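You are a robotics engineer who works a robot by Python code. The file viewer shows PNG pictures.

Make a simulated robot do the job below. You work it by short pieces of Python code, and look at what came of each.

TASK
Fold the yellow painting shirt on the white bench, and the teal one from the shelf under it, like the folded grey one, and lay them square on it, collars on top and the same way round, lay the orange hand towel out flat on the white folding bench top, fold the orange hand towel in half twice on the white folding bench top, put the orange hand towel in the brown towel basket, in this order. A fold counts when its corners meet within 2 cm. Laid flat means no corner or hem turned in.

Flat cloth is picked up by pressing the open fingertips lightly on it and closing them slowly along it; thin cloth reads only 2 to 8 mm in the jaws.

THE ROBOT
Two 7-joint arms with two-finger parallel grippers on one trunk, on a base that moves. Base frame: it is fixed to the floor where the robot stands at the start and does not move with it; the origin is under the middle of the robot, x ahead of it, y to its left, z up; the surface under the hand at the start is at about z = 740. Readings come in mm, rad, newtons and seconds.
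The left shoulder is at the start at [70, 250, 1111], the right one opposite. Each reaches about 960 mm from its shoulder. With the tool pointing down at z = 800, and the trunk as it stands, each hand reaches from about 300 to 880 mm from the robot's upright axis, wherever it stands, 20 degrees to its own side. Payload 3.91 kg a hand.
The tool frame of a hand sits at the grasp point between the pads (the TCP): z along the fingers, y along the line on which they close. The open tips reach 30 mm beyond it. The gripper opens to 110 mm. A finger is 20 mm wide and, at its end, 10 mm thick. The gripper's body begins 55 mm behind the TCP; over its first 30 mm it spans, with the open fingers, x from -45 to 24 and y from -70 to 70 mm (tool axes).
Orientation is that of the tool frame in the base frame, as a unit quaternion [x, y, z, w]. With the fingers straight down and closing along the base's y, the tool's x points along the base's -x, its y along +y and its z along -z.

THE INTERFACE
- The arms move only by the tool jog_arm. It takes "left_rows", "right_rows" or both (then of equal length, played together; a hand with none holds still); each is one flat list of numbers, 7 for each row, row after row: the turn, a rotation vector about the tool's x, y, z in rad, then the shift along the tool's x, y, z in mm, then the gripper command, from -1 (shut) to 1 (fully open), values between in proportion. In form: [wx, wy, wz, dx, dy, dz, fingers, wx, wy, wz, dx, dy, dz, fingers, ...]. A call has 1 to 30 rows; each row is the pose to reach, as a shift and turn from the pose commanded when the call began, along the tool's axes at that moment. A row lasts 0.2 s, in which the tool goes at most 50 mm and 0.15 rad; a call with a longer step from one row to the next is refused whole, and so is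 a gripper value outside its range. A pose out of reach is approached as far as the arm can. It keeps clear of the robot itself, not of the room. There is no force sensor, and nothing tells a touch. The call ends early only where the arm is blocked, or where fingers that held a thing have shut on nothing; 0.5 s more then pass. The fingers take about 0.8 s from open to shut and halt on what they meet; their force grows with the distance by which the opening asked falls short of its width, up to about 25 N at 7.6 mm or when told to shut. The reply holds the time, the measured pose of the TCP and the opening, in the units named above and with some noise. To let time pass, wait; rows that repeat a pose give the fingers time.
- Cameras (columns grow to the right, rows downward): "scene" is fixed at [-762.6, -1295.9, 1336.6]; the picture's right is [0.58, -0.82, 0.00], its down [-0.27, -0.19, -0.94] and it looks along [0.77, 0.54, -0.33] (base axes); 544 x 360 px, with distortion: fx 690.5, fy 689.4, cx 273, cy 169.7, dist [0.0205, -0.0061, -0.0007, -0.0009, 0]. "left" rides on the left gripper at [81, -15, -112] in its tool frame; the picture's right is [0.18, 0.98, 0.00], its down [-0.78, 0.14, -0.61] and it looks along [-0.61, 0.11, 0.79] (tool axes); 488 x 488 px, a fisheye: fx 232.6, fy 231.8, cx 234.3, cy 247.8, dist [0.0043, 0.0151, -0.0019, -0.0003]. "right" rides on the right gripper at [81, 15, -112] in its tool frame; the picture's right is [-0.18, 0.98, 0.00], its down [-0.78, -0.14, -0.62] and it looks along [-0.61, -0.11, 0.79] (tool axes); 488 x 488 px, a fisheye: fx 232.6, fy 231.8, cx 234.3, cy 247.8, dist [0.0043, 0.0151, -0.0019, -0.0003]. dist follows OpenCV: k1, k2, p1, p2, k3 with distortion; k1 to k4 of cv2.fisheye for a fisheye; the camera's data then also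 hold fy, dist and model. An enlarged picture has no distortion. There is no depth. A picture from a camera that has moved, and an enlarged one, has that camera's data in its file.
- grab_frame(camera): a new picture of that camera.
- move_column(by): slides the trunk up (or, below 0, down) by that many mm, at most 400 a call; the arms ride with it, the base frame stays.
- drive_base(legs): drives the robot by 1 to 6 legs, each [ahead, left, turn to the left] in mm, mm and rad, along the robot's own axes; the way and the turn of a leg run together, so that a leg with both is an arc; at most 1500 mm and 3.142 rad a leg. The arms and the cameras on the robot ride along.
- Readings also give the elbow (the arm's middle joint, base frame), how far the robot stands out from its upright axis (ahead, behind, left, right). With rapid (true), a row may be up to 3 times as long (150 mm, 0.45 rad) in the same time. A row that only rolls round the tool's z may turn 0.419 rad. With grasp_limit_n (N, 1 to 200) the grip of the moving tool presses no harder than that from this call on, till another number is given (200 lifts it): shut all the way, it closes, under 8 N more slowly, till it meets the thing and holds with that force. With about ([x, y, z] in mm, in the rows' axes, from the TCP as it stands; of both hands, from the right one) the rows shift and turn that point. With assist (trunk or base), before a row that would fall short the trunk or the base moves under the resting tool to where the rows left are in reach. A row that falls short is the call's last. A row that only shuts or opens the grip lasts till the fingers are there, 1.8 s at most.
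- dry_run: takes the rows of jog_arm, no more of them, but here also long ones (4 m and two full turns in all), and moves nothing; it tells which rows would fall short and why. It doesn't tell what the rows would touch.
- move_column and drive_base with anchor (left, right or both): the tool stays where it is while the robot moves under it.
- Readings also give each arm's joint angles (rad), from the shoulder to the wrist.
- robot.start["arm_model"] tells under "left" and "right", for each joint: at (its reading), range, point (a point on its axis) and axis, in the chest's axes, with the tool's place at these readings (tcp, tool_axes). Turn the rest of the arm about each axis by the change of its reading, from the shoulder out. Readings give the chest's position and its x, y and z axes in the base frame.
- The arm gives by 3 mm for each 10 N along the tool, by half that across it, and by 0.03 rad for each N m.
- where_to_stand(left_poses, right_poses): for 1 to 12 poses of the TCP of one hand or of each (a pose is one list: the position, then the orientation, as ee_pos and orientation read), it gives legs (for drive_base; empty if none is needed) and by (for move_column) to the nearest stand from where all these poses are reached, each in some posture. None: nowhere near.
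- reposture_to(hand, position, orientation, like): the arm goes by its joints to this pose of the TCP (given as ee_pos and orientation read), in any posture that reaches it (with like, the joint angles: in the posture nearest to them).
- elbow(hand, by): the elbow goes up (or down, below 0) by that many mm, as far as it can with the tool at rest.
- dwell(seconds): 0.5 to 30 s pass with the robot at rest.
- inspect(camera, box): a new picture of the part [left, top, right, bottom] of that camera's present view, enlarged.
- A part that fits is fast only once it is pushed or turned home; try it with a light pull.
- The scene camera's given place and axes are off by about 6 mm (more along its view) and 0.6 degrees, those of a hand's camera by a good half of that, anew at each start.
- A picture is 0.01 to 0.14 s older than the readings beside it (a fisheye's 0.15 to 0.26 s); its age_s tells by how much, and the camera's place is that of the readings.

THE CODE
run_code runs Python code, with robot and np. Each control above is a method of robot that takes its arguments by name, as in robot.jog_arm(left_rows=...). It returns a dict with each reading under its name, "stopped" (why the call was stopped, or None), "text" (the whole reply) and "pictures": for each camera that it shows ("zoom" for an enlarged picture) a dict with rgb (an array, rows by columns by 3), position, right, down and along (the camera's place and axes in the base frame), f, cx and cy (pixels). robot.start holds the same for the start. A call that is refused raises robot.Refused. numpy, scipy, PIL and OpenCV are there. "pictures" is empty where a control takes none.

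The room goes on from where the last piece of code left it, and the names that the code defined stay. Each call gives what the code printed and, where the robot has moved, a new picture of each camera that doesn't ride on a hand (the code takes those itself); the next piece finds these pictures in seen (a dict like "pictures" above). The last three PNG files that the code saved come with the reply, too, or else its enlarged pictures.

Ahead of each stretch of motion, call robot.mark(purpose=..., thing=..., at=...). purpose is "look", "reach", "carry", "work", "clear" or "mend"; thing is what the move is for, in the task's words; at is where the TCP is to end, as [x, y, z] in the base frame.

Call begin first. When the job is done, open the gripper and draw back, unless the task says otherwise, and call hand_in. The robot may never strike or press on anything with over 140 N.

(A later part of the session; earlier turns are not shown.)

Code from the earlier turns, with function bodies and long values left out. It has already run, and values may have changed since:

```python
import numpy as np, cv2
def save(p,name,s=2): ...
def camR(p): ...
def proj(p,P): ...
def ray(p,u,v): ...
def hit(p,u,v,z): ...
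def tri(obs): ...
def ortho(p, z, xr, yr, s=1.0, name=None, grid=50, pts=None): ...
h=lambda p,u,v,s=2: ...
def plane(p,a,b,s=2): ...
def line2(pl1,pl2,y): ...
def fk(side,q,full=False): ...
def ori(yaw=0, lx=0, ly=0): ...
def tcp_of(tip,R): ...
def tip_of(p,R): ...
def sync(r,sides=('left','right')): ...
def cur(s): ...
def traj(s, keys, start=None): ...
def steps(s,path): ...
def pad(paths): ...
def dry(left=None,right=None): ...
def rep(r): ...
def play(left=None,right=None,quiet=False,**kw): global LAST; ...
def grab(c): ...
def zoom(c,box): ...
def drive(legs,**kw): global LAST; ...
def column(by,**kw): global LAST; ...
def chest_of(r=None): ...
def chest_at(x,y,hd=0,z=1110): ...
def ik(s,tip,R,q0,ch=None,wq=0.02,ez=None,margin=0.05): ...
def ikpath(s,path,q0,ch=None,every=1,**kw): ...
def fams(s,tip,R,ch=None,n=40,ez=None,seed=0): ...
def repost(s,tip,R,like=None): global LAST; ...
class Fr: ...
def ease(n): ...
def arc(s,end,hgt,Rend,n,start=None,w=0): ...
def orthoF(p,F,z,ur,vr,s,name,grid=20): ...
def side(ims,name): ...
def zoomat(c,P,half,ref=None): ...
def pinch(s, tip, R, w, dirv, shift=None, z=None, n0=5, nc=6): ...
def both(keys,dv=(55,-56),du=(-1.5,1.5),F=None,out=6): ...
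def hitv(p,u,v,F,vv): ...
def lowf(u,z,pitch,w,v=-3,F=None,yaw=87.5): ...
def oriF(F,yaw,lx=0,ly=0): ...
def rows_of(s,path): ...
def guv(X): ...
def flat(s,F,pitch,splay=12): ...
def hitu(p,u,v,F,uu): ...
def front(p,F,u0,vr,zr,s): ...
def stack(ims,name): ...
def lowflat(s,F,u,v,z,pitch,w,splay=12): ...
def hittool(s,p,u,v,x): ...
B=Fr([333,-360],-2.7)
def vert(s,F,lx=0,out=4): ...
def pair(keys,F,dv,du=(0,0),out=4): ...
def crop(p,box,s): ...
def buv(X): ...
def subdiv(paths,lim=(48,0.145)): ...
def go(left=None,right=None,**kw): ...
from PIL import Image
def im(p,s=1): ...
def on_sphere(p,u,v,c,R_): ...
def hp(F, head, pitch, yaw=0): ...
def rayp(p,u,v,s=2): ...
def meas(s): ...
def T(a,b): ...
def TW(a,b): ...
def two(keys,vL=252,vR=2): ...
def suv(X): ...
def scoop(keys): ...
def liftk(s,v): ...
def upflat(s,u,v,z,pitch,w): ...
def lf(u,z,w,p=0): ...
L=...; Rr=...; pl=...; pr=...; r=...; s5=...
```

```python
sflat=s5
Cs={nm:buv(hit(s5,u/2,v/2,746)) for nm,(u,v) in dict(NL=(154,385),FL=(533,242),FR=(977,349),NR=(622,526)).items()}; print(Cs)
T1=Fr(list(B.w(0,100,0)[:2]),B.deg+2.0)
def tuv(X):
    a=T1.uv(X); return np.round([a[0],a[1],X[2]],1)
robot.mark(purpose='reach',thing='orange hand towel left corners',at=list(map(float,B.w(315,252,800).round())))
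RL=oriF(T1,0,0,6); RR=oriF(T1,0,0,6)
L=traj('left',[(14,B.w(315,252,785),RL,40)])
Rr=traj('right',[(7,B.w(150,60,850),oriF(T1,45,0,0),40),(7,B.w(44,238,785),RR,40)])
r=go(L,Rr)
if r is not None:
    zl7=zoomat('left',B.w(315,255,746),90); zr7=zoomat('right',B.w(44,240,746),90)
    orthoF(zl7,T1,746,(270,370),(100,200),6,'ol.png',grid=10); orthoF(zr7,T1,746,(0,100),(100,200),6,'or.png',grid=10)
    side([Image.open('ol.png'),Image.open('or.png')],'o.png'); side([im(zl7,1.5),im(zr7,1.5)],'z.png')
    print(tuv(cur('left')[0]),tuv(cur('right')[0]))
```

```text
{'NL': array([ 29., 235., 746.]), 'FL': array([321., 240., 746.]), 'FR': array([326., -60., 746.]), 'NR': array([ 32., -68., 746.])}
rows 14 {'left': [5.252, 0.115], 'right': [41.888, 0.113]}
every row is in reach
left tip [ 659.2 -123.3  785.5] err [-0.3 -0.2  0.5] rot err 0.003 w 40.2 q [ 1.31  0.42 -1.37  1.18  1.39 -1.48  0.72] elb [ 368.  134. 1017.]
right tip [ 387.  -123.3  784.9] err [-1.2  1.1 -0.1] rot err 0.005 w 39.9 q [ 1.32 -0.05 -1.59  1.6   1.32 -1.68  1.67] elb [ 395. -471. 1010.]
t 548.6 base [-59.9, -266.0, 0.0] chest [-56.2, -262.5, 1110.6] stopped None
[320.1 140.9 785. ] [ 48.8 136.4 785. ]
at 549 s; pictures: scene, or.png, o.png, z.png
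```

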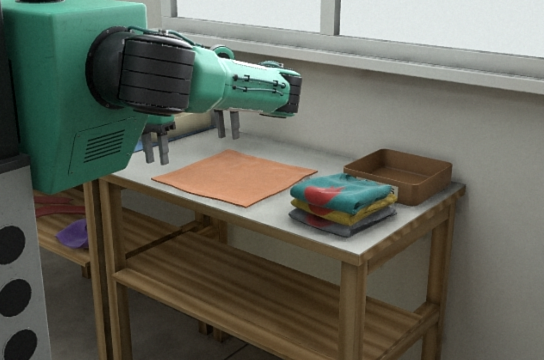

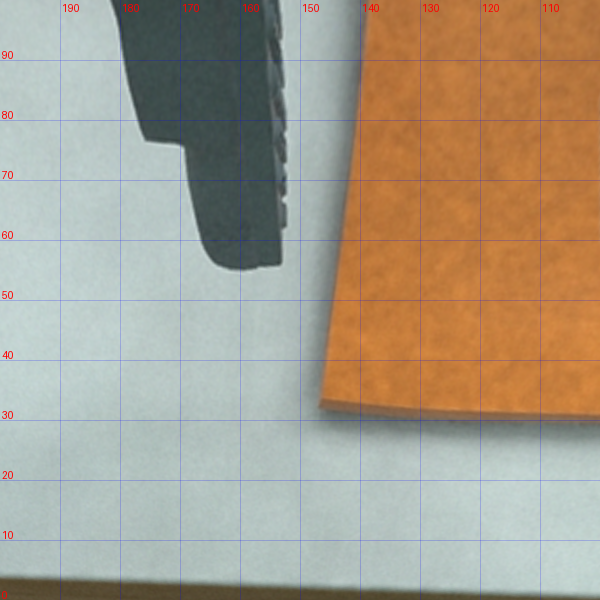

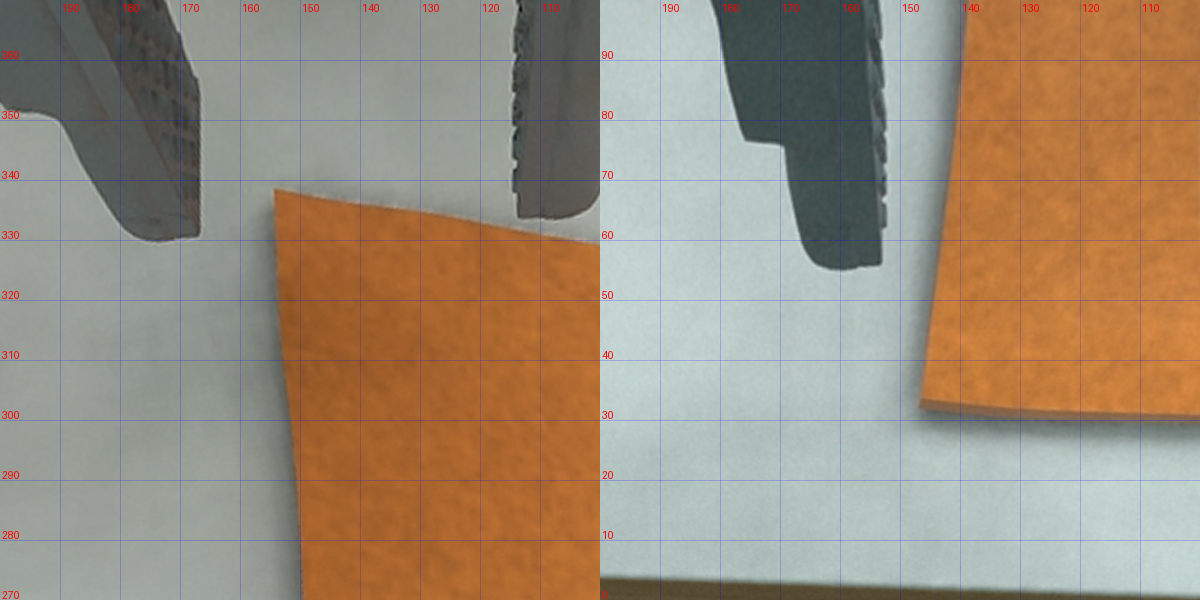

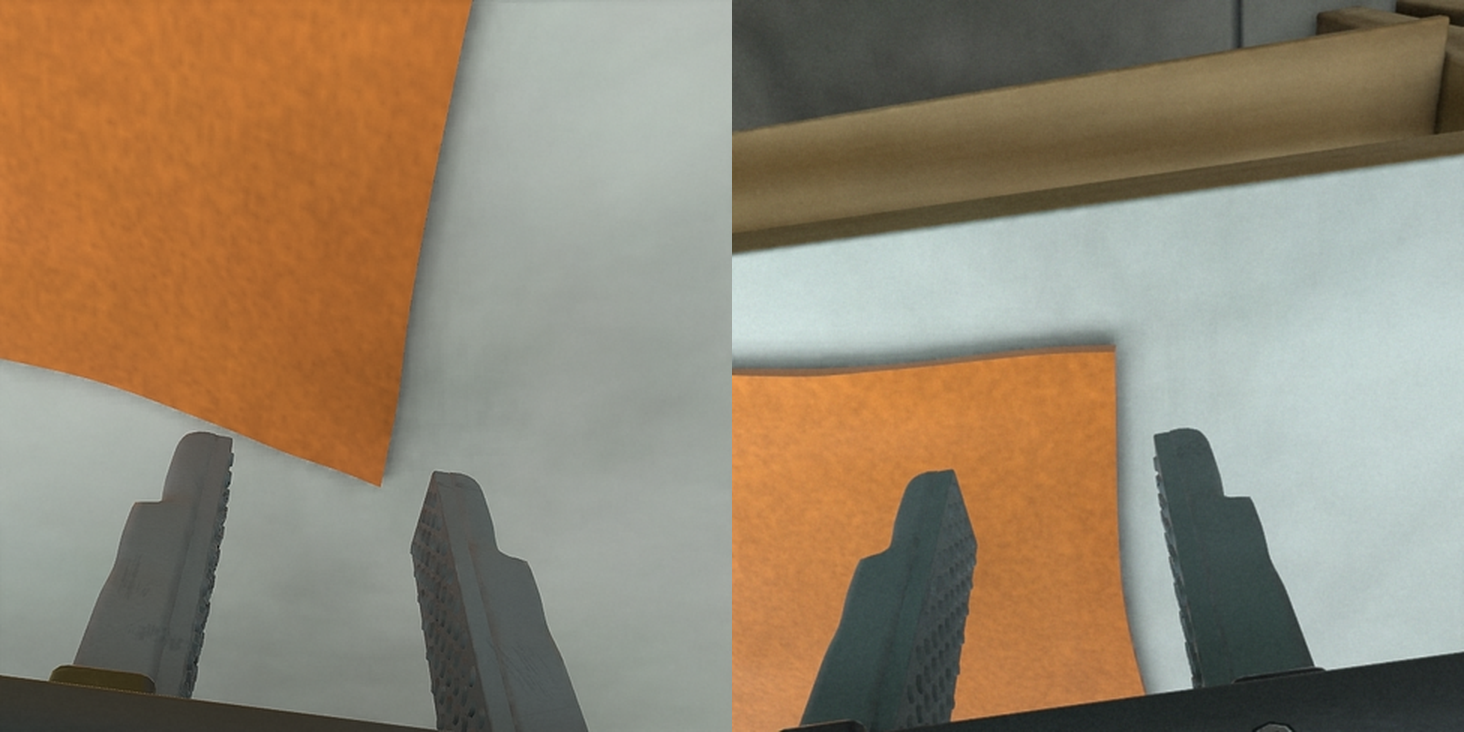

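```python
robot.mark(purpose='work',thing='orange hand towel first fold',at=list(map(float,T1.w(320,-120,785).round())))
tv=T1.w(0,1,0)-T1.w(0,0,0); tu=T1.w(1,0,0)-T1.w(0,0,0)
L=pinch('left',T1.w(322,142,744),RL,40,-tv,15,743.5)
Rr=pinch('right',T1.w(48,133,744),RR,40,-tv,15,743.5)
r=go(L,Rr)
if r is not None:
    zl7=zoomat('left',T1.w(322,127,750),80); zr7=zoomat('right',T1.w(48,118,750),80); side([im(zl7,1.5),im(zr7,1.5)],'z.png')
    s5=zoomat('scene',B.w(180,200,745),75); save(s5,'a.png')
```

```text
rows 13 {'left': [13.736, 0.0], 'right': [13.798, 0.0]}
every row is in reach
left tip [ 661.1 -137.7  745.6] err [-0.2 -0.6  2.1] rot err 0.002 w 5.1 q [ 1.27  0.38 -1.4   1.12  1.37 -1.42  0.71] elb [ 370.  116. 1001.]
right tip [ 386.6 -141.4  745.4] err [-0.6  1.4  1.9] rot err 0.007 w 5.1 q [ 1.26 -0.   -1.63  1.62  1.26 -1.63  1.66] elb [ 390. -490.  988.]
t 551.5 base [-59.9, -266.0, 0.0] chest [-57.1, -262.6, 1109.8] stopped None
at 552 s; pictures: scene, z.png, a.png
```

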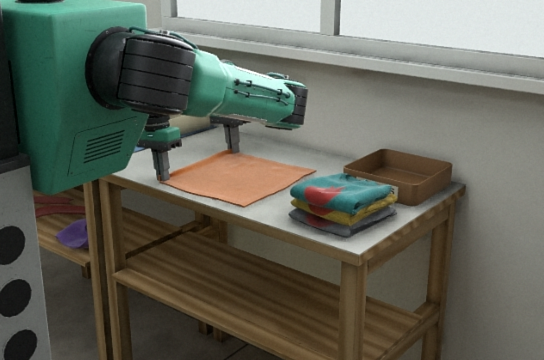

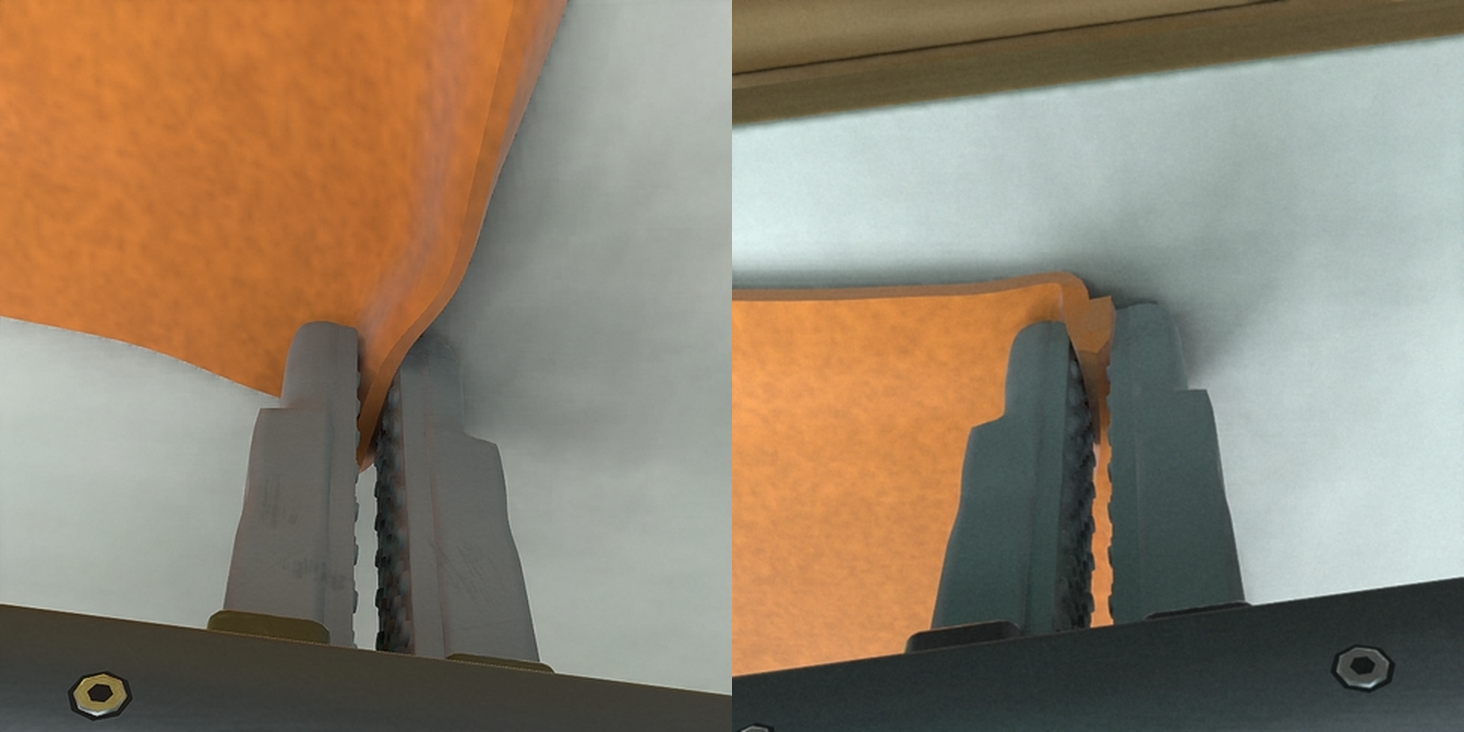

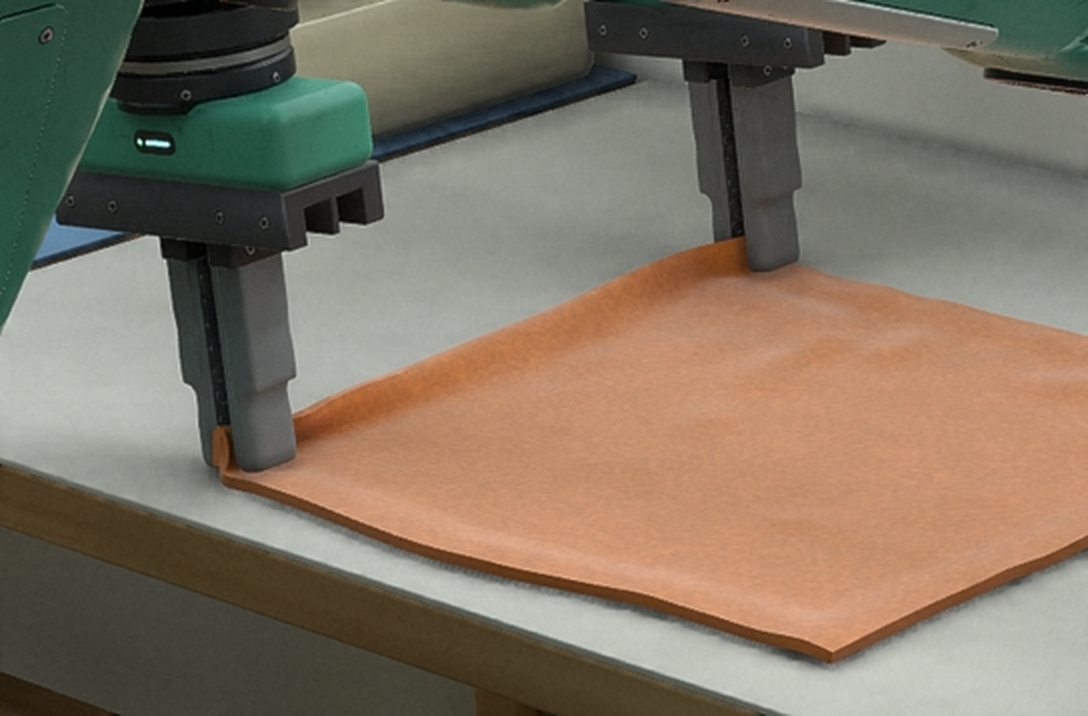

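```python
import inspect as _i
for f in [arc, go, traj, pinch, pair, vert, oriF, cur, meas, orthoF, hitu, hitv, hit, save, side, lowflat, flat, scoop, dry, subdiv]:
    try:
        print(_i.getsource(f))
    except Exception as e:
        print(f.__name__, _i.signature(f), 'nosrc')
for s in ('left','right'):
    c=cur(s); print(s, c)
```

```text
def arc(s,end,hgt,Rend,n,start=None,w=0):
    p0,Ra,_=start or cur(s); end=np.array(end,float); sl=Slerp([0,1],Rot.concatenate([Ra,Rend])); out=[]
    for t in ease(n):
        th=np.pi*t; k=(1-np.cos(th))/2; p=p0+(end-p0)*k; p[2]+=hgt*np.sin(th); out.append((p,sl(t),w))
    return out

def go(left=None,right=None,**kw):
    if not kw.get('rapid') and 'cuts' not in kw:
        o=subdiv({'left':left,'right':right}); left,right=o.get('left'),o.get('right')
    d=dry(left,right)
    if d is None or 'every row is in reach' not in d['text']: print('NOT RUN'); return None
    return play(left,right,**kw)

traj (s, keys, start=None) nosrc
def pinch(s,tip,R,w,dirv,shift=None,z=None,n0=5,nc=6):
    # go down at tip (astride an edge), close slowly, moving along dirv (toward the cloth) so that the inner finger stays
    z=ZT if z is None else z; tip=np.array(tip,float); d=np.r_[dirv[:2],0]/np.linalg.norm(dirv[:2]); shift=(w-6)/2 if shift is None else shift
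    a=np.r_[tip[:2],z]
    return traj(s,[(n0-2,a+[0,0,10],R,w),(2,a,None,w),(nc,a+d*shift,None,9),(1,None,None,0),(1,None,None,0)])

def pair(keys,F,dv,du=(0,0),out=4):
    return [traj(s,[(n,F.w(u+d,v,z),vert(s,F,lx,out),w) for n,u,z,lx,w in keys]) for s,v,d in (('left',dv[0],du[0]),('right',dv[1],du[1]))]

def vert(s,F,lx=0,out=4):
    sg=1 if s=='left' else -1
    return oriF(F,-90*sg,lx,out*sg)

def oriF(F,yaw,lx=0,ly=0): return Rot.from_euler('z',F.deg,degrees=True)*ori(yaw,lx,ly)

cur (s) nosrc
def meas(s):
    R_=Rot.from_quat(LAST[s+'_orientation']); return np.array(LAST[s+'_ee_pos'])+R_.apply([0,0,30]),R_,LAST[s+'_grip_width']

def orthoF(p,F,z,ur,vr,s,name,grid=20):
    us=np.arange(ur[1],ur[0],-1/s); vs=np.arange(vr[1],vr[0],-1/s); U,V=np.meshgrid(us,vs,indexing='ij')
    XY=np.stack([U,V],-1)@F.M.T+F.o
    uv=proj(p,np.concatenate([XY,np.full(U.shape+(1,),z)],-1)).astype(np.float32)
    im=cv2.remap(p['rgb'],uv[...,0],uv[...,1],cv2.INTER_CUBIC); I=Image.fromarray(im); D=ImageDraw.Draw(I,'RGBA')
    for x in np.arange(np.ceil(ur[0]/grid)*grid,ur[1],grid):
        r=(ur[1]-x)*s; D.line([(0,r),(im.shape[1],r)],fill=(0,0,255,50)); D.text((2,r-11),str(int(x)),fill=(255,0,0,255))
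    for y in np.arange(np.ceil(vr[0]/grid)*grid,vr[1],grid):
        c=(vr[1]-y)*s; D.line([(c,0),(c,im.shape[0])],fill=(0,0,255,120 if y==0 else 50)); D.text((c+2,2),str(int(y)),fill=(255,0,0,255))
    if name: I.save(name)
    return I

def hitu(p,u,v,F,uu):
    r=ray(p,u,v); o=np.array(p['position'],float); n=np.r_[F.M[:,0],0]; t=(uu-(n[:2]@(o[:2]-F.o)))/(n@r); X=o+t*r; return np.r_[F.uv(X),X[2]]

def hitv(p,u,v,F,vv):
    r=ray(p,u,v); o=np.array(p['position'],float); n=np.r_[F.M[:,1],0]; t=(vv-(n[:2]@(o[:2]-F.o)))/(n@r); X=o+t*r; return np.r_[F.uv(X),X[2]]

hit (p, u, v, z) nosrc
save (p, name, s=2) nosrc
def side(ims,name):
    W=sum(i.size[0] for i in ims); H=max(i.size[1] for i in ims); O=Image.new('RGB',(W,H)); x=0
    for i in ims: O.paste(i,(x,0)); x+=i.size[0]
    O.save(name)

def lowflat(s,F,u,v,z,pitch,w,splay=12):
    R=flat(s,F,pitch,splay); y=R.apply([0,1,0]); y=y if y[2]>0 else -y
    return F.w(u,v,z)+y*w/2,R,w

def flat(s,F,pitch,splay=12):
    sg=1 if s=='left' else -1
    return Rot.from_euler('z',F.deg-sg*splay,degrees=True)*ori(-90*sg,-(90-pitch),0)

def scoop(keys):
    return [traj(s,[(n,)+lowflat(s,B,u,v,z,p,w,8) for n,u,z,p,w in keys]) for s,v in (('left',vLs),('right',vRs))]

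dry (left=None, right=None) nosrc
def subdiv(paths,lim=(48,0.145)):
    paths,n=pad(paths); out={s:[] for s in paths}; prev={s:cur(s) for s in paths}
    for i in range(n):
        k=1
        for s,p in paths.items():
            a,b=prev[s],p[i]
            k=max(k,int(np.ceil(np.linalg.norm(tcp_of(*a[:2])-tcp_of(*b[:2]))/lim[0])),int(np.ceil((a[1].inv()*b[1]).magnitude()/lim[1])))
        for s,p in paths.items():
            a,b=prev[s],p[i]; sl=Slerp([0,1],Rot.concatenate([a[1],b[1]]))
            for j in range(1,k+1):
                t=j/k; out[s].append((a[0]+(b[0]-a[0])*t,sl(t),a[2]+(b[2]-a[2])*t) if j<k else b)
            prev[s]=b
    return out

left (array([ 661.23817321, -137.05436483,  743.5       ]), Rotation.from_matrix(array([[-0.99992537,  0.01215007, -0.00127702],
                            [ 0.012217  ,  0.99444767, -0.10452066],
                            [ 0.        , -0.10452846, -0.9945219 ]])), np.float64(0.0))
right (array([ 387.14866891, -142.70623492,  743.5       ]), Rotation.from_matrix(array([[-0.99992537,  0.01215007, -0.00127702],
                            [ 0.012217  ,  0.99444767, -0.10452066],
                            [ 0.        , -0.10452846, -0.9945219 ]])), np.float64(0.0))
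at 552 s; pictures: none, as the robot has not moved
```

```python
pl=grab('left'); pr=grab('right'); ps=grab('scene')
side([im(pl,2),im(pr,2)],'a.png'); save(ps,'b.png')
print(meas('left')[2],meas('right')[2], T1.o,T1.deg)
print(robot.start.keys())
```

```text
5.1 5.1 [ 337.71064507 -260.1110125 ] -0.7000000000000002
dict_keys(['stopped', 'text', 'time', 'left_ee_pos', 'left_orientation', 'left_grip_width', 'left_joint angles', 'left_elbow', 'right_ee_pos', 'right_orientation', 'right_grip_width', 'right_joint angles', 'right_elbow', 'trunk travel left (down, up)', 'robot x, y, heading', 'stands out', 'chest position', 'chest axes', 'pictures', 'arm_model'])
at 552 s; pictures: a.png, b.png
```

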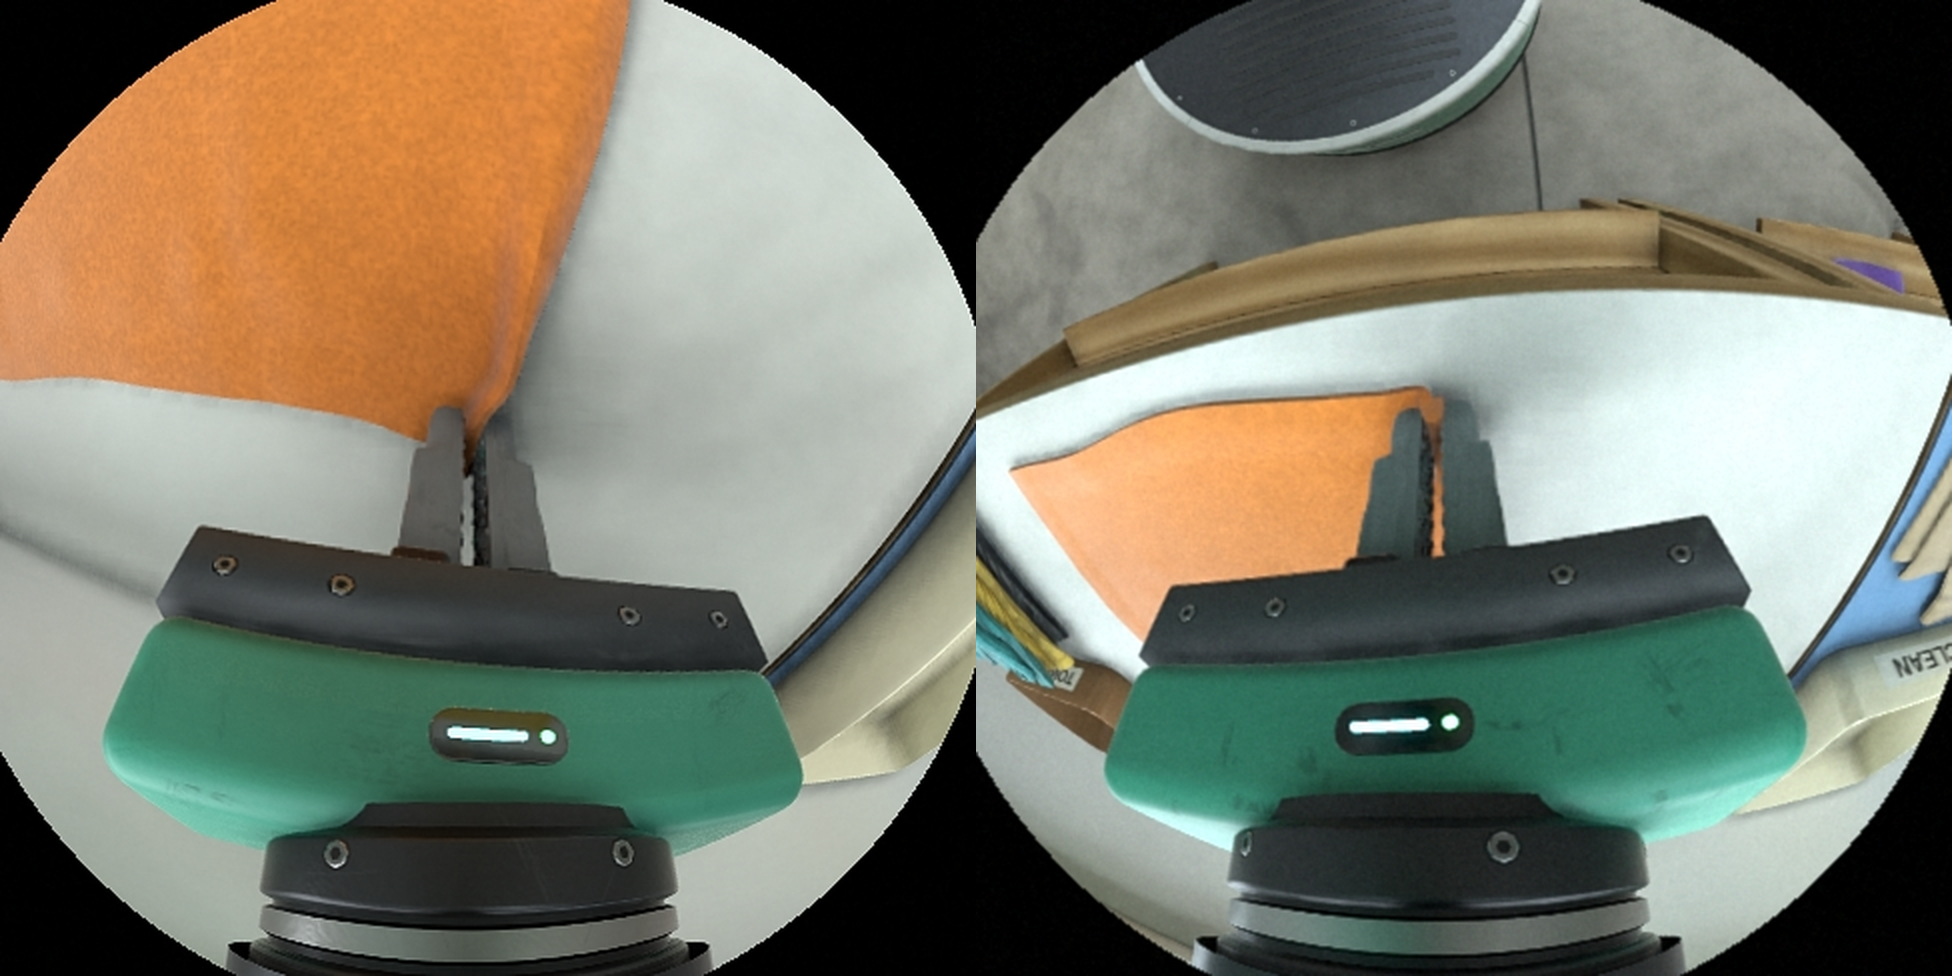

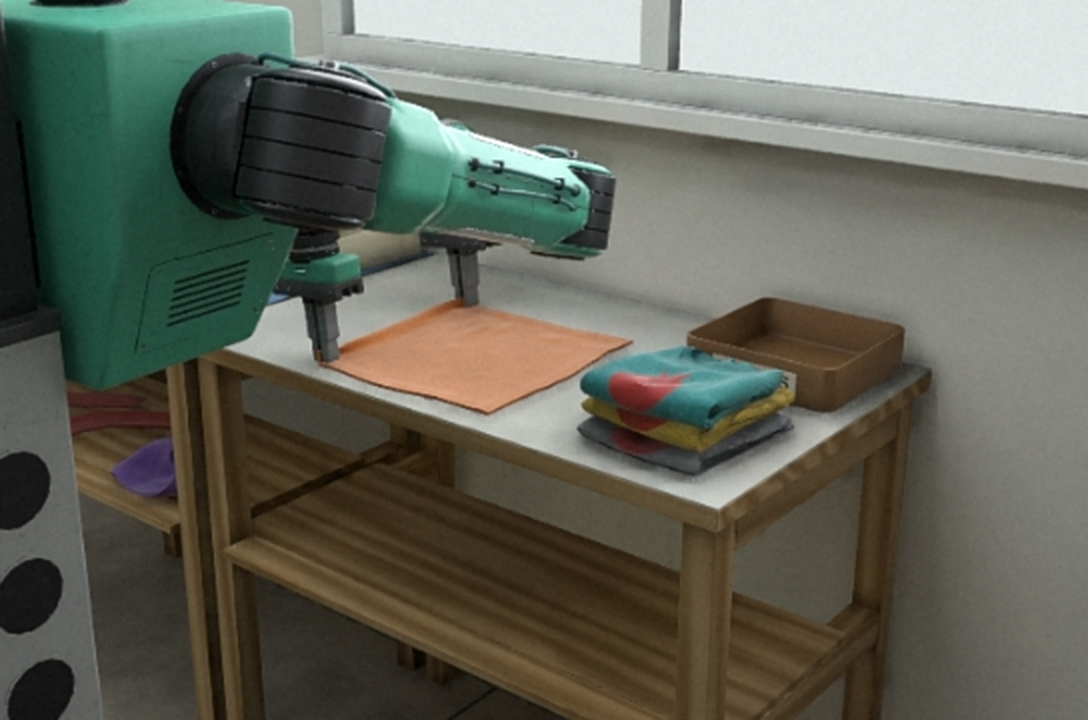

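```python
Rl=oriF(T1,0,0,-20)
aL=arc('left',T1.w(318,-115,757),105,Rl,16); aR=arc('right',T1.w(46,-118,757),105,Rl,16)
for a,b in zip(aL,aR): print(np.round(tuv(a[0])),np.round(a[0][2]),np.round(tuv(b[0])))
d=dry(aL,aR); print(d['text'][:300])
```

```text
[322. 126. 755.] 755.0 [ 48. 117. 755.]
[322. 123. 770.] 770.0 [ 48. 114. 770.]
[322. 116. 788.] 788.0 [ 48. 107. 788.]
[322. 104. 806.] 806.0 [ 48.  96. 806.]
[321.  87. 824.] 824.0 [ 48.  79. 824.]
[321.  64. 839.] 839.0 [ 48.  56. 839.]
[320.  36. 850.] 850.0 [ 47.  29. 850.]
[320.   6. 855.] 855.0 [ 47.   0. 855.]
[320. -24. 854.] 854.0 [ 47. -29. 854.]
[319. -52. 846.] 846.0 [ 46. -56. 846.]
[319. -75. 833.] 833.0 [ 46. -79. 833.]
[318. -92. 817.] 817.0 [ 46. -96. 817.]
[ 318. -104.  800.] 800.0 [  46. -107.  800.]
[ 318. -111.  783.] 783.0 [  46. -114.  783.]
[ 318. -114.  769.] 769.0 [  46. -117.  769.]
[ 318. -115.  757.] 757.0 [  46. -118.  757.]
rows 16 {'left': [31.565, 0.036], 'right': [30.825, 0.036]}
left hand would fall short: row 13, 14, 15, 16 (row 13: joint 2 at its end (1 is at the shoulder); short by 12.0 mm and 0.017 rad; no clear posture reaches the last pose from here; it does with the base 100.0 mm ahead and 0.0 to the left and the trunk moved by -150.0; it does with the tool turned by [-0.367, -0.349, -0.122] rad about the base axes; with assist the robot looks for a place from which the rows are in reach)
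left hand would fall short: row 13, 14, 15, 16 (row 13: joint 2 at its end (1 is at the shoulder); short by 12.0 mm and 0.017 rad; no clear posture reaches the last pose from here; it does with the base 100.0 mm ahead and 0.0 to the left and the trunk moved by -150.0; it does with the tool turned by
at 552 s; pictures: scene
```

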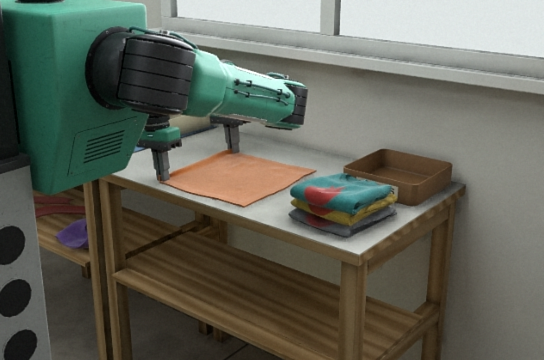

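```python
for lx,ly in [(-10,-20),(-15,-20),(-20,-20),(-10,-12),(-15,-12),(0,-8),(-10,-5),(-25,-20)]:
    aL=arc('left',T1.w(318,-115,757),105,oriF(T1,0,lx,ly),16)
    sw=traj('left',[(2,T1.w(318,-135,754),oriF(T1,0,lx,ly/2),22),(2,T1.w(318,-170,754),oriF(T1,0,lx,0),22),(3,T1.w(310,-170,830),None,22)],start=aL[-1])
    swR=traj('right',[(2,T1.w(46,-135,754),oriF(T1,0,0,ly/2),22),(2,T1.w(46,-170,754),oriF(T1,0,0,0),22),(3,T1.w(46,-170,830),None,22)],start=aR[-1])
    print(lx,ly); d=dry(aL+sw,aR+swR)
```

```text
-10 -20
rows 23 {'left': [36.786, 0.087], 'right': [36.593, 0.087]}
left hand would fall short: row 16 (row 16: joint 2 at its end (1 is at the shoulder); short by 8.0 mm and 0.017 rad; another posture of the arm reaches the last pose; with assist the robot looks for a place from which the rows are in reach)
-15 -20
rows 23 {'left': [36.786, 0.087], 'right': [36.593, 0.087]}
every row is in reach
-20 -20
rows 23 {'left': [36.786, 0.087], 'right': [36.593, 0.087]}
every row is in reach
-10 -12
rows 23 {'left': [36.786, 0.052], 'right': [36.593, 0.122]}
every row is in reach
-15 -12
rows 23 {'left': [36.786, 0.052], 'right': [36.593, 0.122]}
every row is in reach
0 -8
rows 23 {'left': [36.786, 0.035], 'right': [36.593, 0.14]}
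left hand would fall short: row 18, 19, 20, 21, 22 (row 18: joint 2 at its end (1 is at the shoulder); short by 12.0 mm and 0.035 rad; another posture of the arm reaches the last pose; with assist the robot looks for a place from which the rows are in reach)
-10 -5
rows 23 {'left': [36.786, 0.022], 'right': [36.593, 0.153]}
every row is in reach
-25 -20
rows 23 {'left': [36.786, 0.087], 'right': [36.593, 0.087]}
every row is in reach
at 552 s; pictures: scene
```

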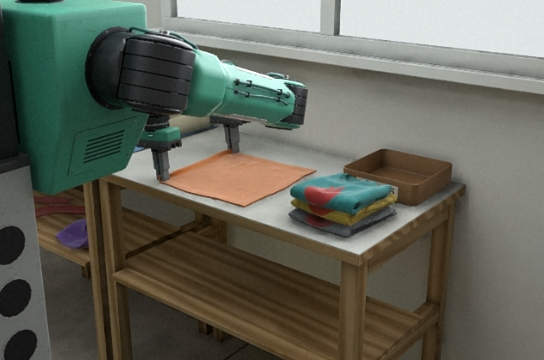

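```python
RlL=oriF(T1,0,-11,-14); RlR=oriF(T1,0,0,-18)
aL=arc('left',T1.w(319,-115,757),105,RlL,16); aR=arc('right',T1.w(46,-118,757),105,RlR,16)
d=dry(aL,aR)
robot.mark(purpose='work',thing='orange hand towel first fold',at=[float(x) for x in tcp_of(*aL[-1][:2])])
r=go(aL[:13],aR[:13])
pl=grab('left'); pr=grab('right'); ps=grab('scene')
side([im(pl,2),im(pr,2)],'a.png'); 
z=zoom('scene',[150,110,330,230]); save(z,'b.png',1)
print(meas('left')[2],meas('right')[2])
```

```text
rows 16 {'left': [31.33, 0.032], 'right': [30.748, 0.034]}
every row is in reach
rows 13 {'left': [31.33, 0.032], 'right': [30.748, 0.034]}
every row is in reach
left tip [ 656.2 -367.1  799.5] err [ 0.6  1.1 -0.4] rot err 0.004 w 4.5 q [ 1.41 -0.21 -1.57  0.76  1.18 -1.55  0.97] elb [ 390. -115. 1050.]
right tip [ 382.7 -367.3  799.5] err [ 0.2  0.8 -0.4] rot err 0.004 w 4.5 q [ 1.16  0.78 -1.4   2.18  1.32 -1.38  1.38] elb [ 286. -780.  997.]
t 555.5 base [-59.9, -266.0, 0.0] chest [-56.6, -265.3, 1111.0] stopped None
4.5 4.5
at 556 s; pictures: scene, a.png, b.png
```

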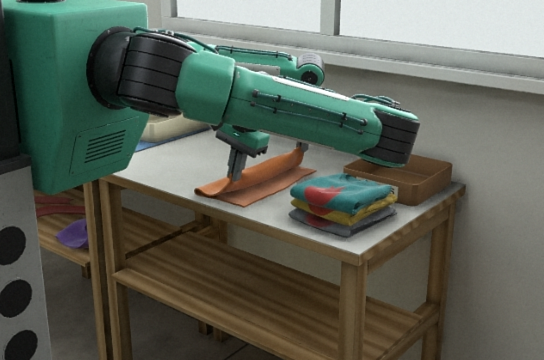

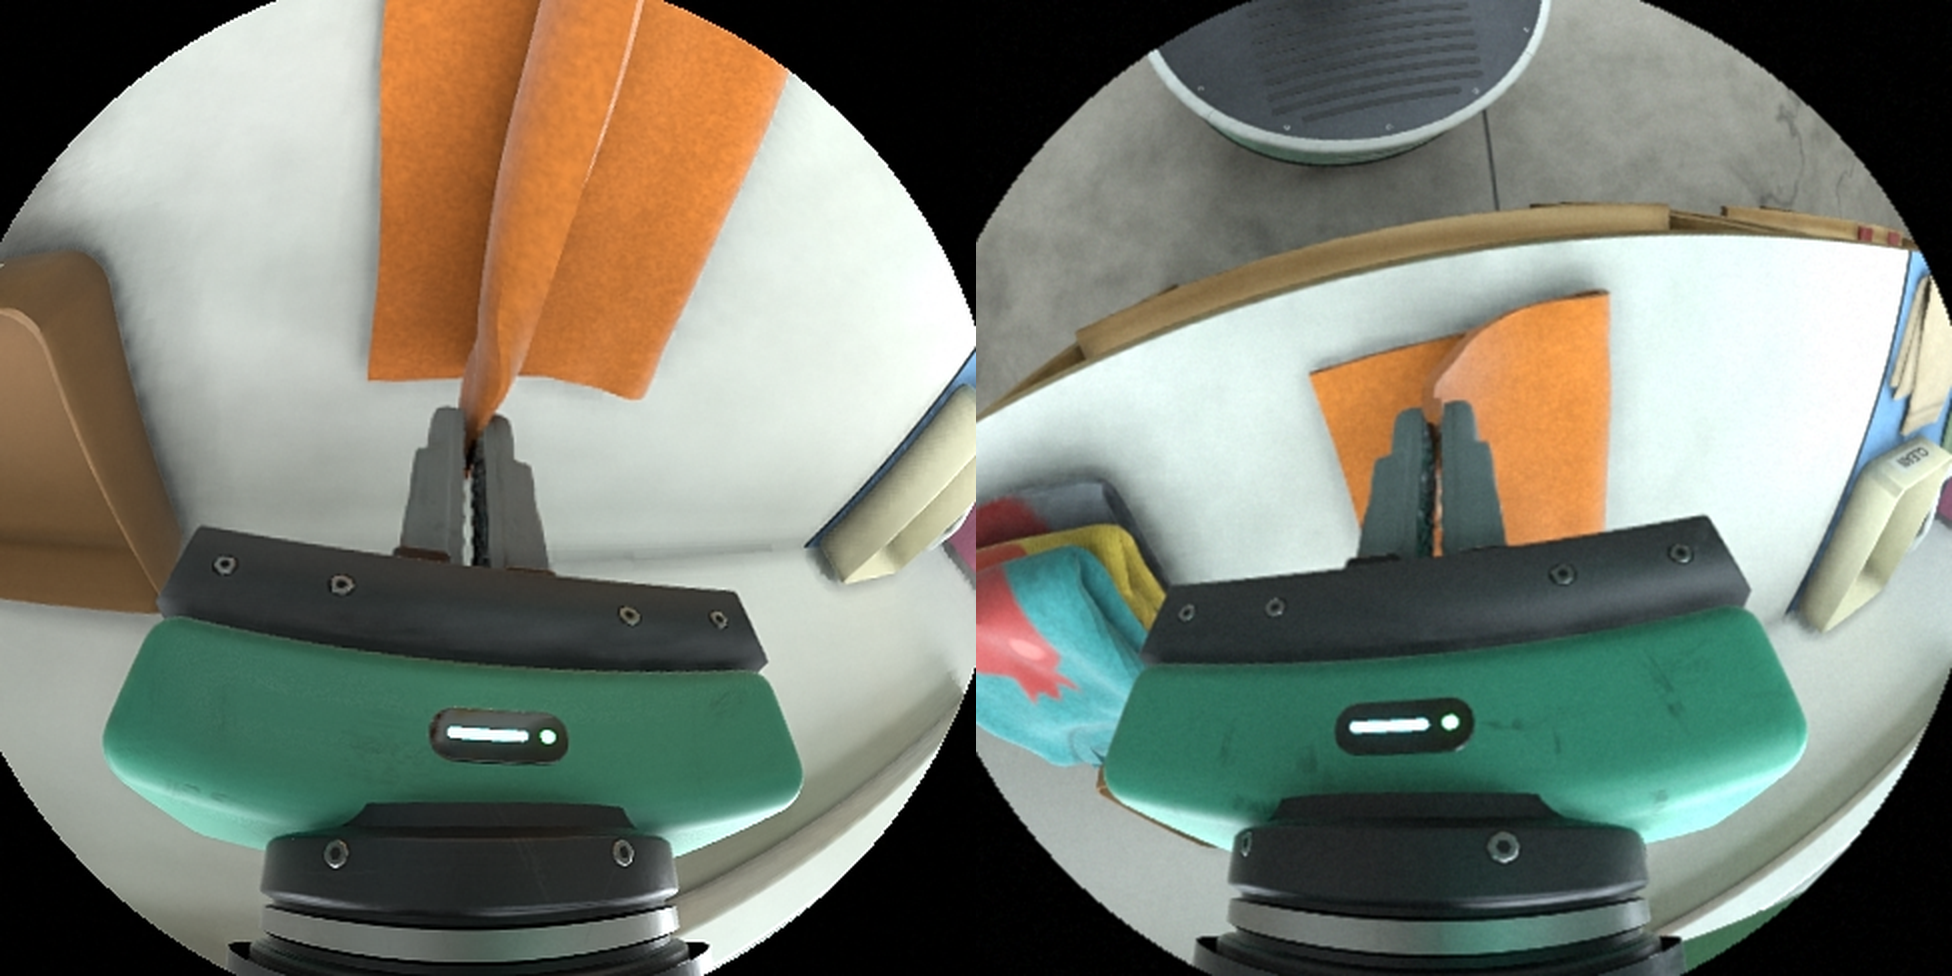

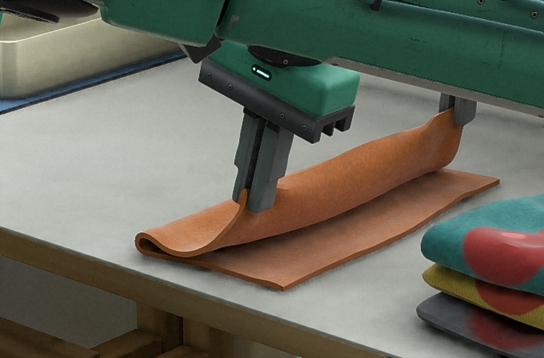

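```python
print('far right',np.round(tuv(hit(pl,369/2,380/2,746)),1))
print('far fold',np.round(tuv(hit(pl,643/2,398/2,752)),1))
print('near right',np.round(tuv(hit(pr,(1311-976)/2,375/2,746)),1))
print('near fold',np.round(tuv(hit(pr,(1608-976)/2,293/2,752)),1))
for nm,(u,v),zz in [('NR',(284,286),746),('FR',(499,180),746),('Nfold',(136,240),752)]:
    print(nm,np.round(tuv(hit(z,u,v,zz)),1))
a=orthoF(pl,T1,746,(200,380),(-200,40),4,None); b=orthoF(pr,T1,746,(0,180),(-200,40),4,None); side([a,b],'a.png')
zl=zoom('left',[190,160,290,260]); zr=zoom('right',[180,140,280,240]); side([im(zl,1.6),im(zr,1.6)],'b.png')
```

```text
far right [ 337.6 -136.4  746. ]
far fold [330.8   1.6 752. ]
near right [  30.9 -149.8  746. ]
near fold [ 23.7  -9.6 752. ]
NR [  26.8 -163.1  746. ]
FR [ 320.3 -166.1  746. ]
Nfold [ 21.4 -20.5 752. ]
at 556 s; pictures: a.png, b.png
```

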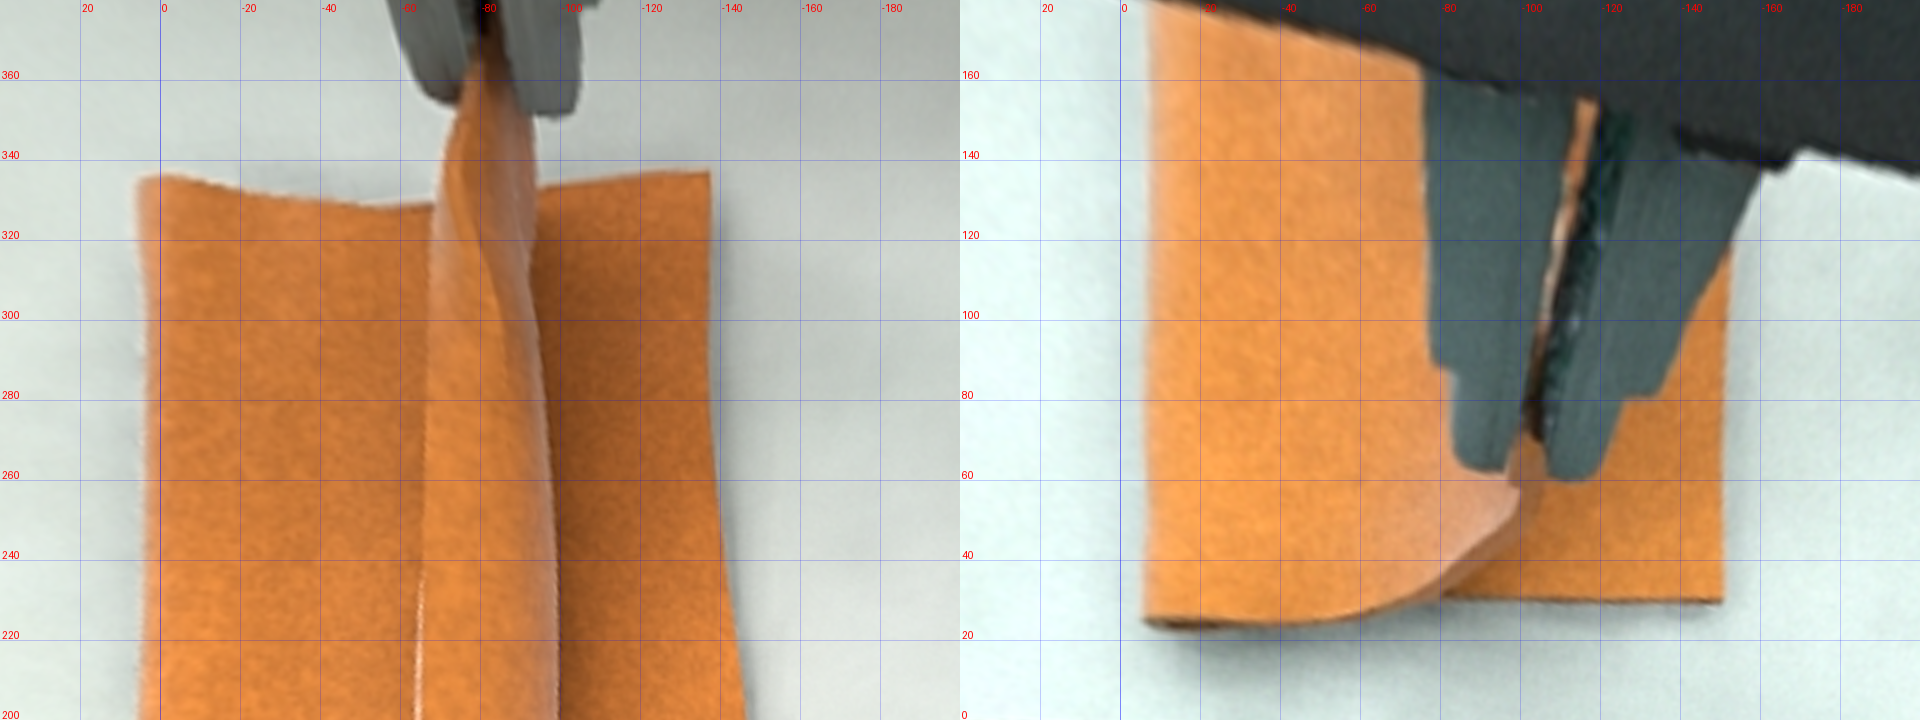

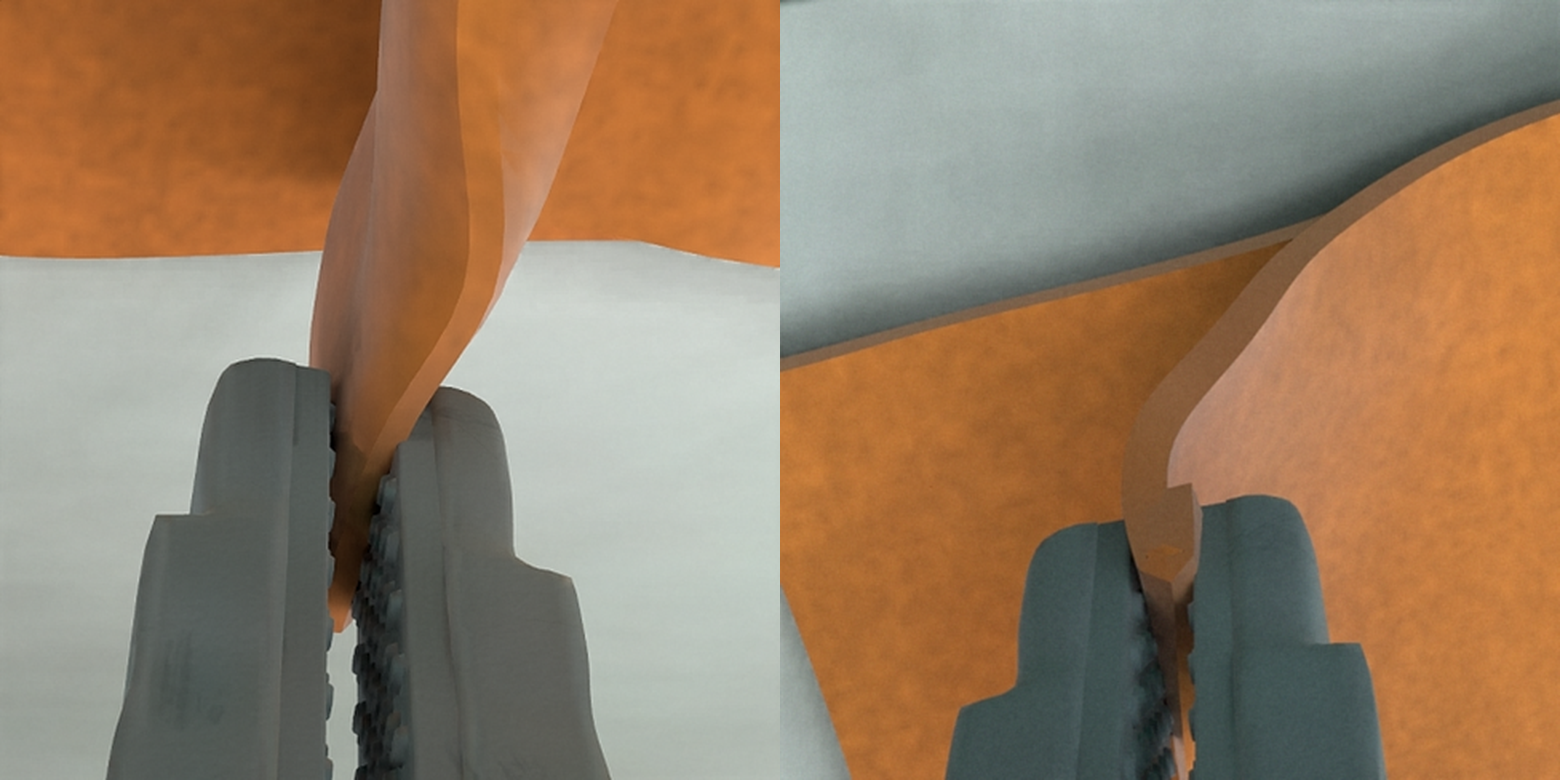

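```python
z2=zoom('scene',[190,165,250,210]); save(z2,'a.png',2)
z3=zoom('scene',[265,135,325,180]); save(z3,'b.png',2)
print(z2['rgb'].shape)
```

```text
(358, 544, 3)
at 556 s; pictures: a.png, b.png
```

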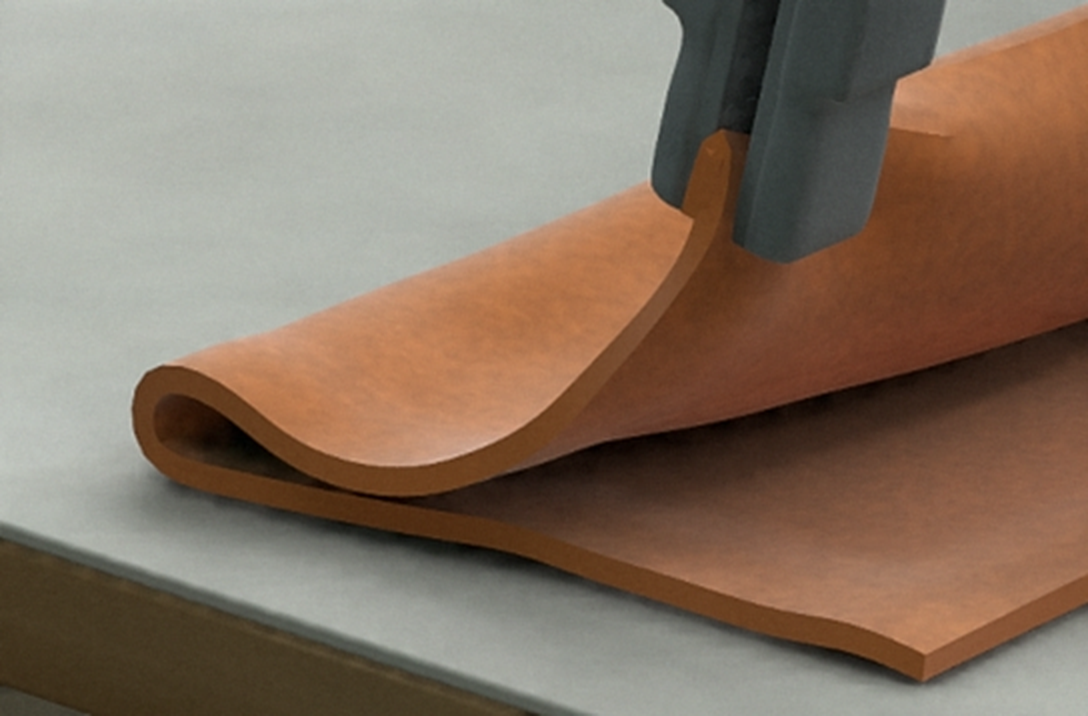

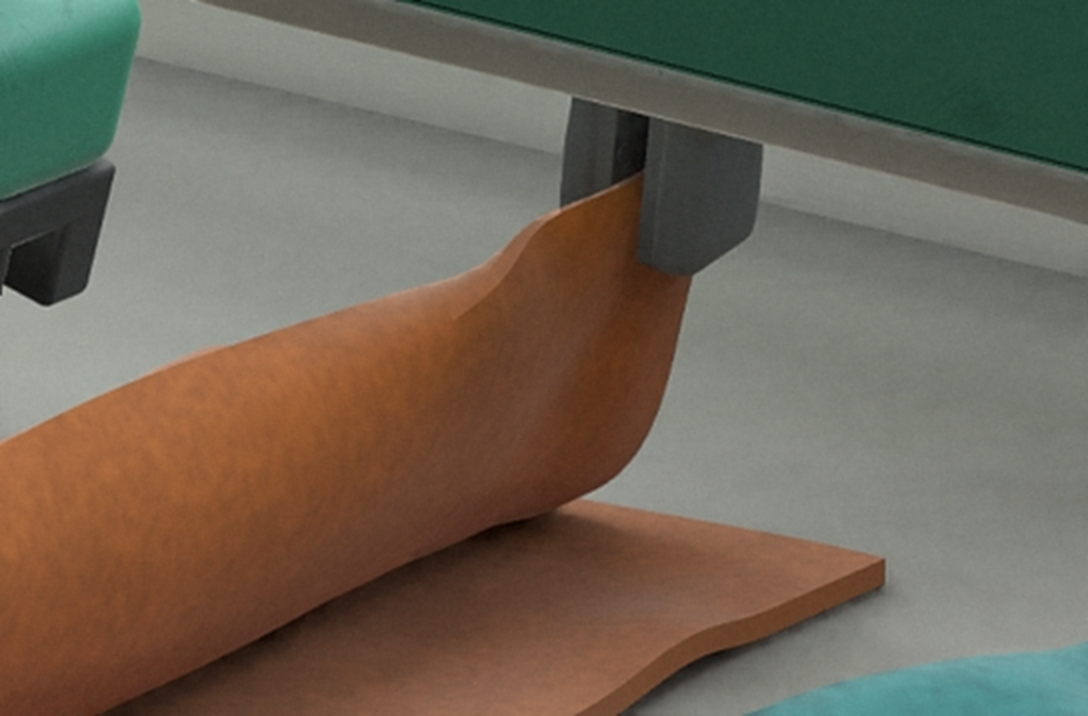

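```python
pts=[(924,668),(770,618),(600,565),(500,535),(330,502),(190,472),(155,450),(143,410),(160,381),(200,385),(260,430),(320,468),(400,482),(480,468),(560,420),(640,328),(700,240),(717,150)]
P=[hitu(z2,u/2,v/2,T1,26+ (0 if i<14 else (i-13)*1.5)) for i,(u,v) in enumerate(pts)]
P=np.array(P); s_=np.r_[0,np.cumsum(np.linalg.norm(np.diff(P,axis=0),axis=1))]
for p,q in zip(P,s_): print(np.round(p,1),round(q,1))
print('tip', np.round(hitu(z2,712/2,228/2,T1,36),1))
```

```text
[  26.  -163.1  743.4] 0.0
[  26.  -135.4  744.3] 27.7
[  26.  -104.2  745. ] 58.9
[ 26.  -85.5 745.2] 77.6
[ 26.  -53.  742.7] 110.2
[ 26.  -25.7 741. ] 137.5
[ 26.  -18.9 742.9] 144.5
[ 26.  -16.9 748.8] 150.7
[ 26.  -20.5 754.2] 157.2
[ 26.  -28.4 755.4] 165.2
[ 26.  -39.9 750.9] 177.5
[ 26.  -51.3 747.6] 189.4
[ 26.  -66.7 749. ] 204.9
[ 26.  -82.1 754.7] 221.3
[ 27.5 -96.1 764.9] 238.7
[  29.  -110.2  781.7] 260.6
[  30.5 -120.3  796.7] 278.9
[  32.  -122.5  810.3] 292.7
tip [  36.  -118.   796.4]
at 556 s; pictures: none, as the robot has not moved
```

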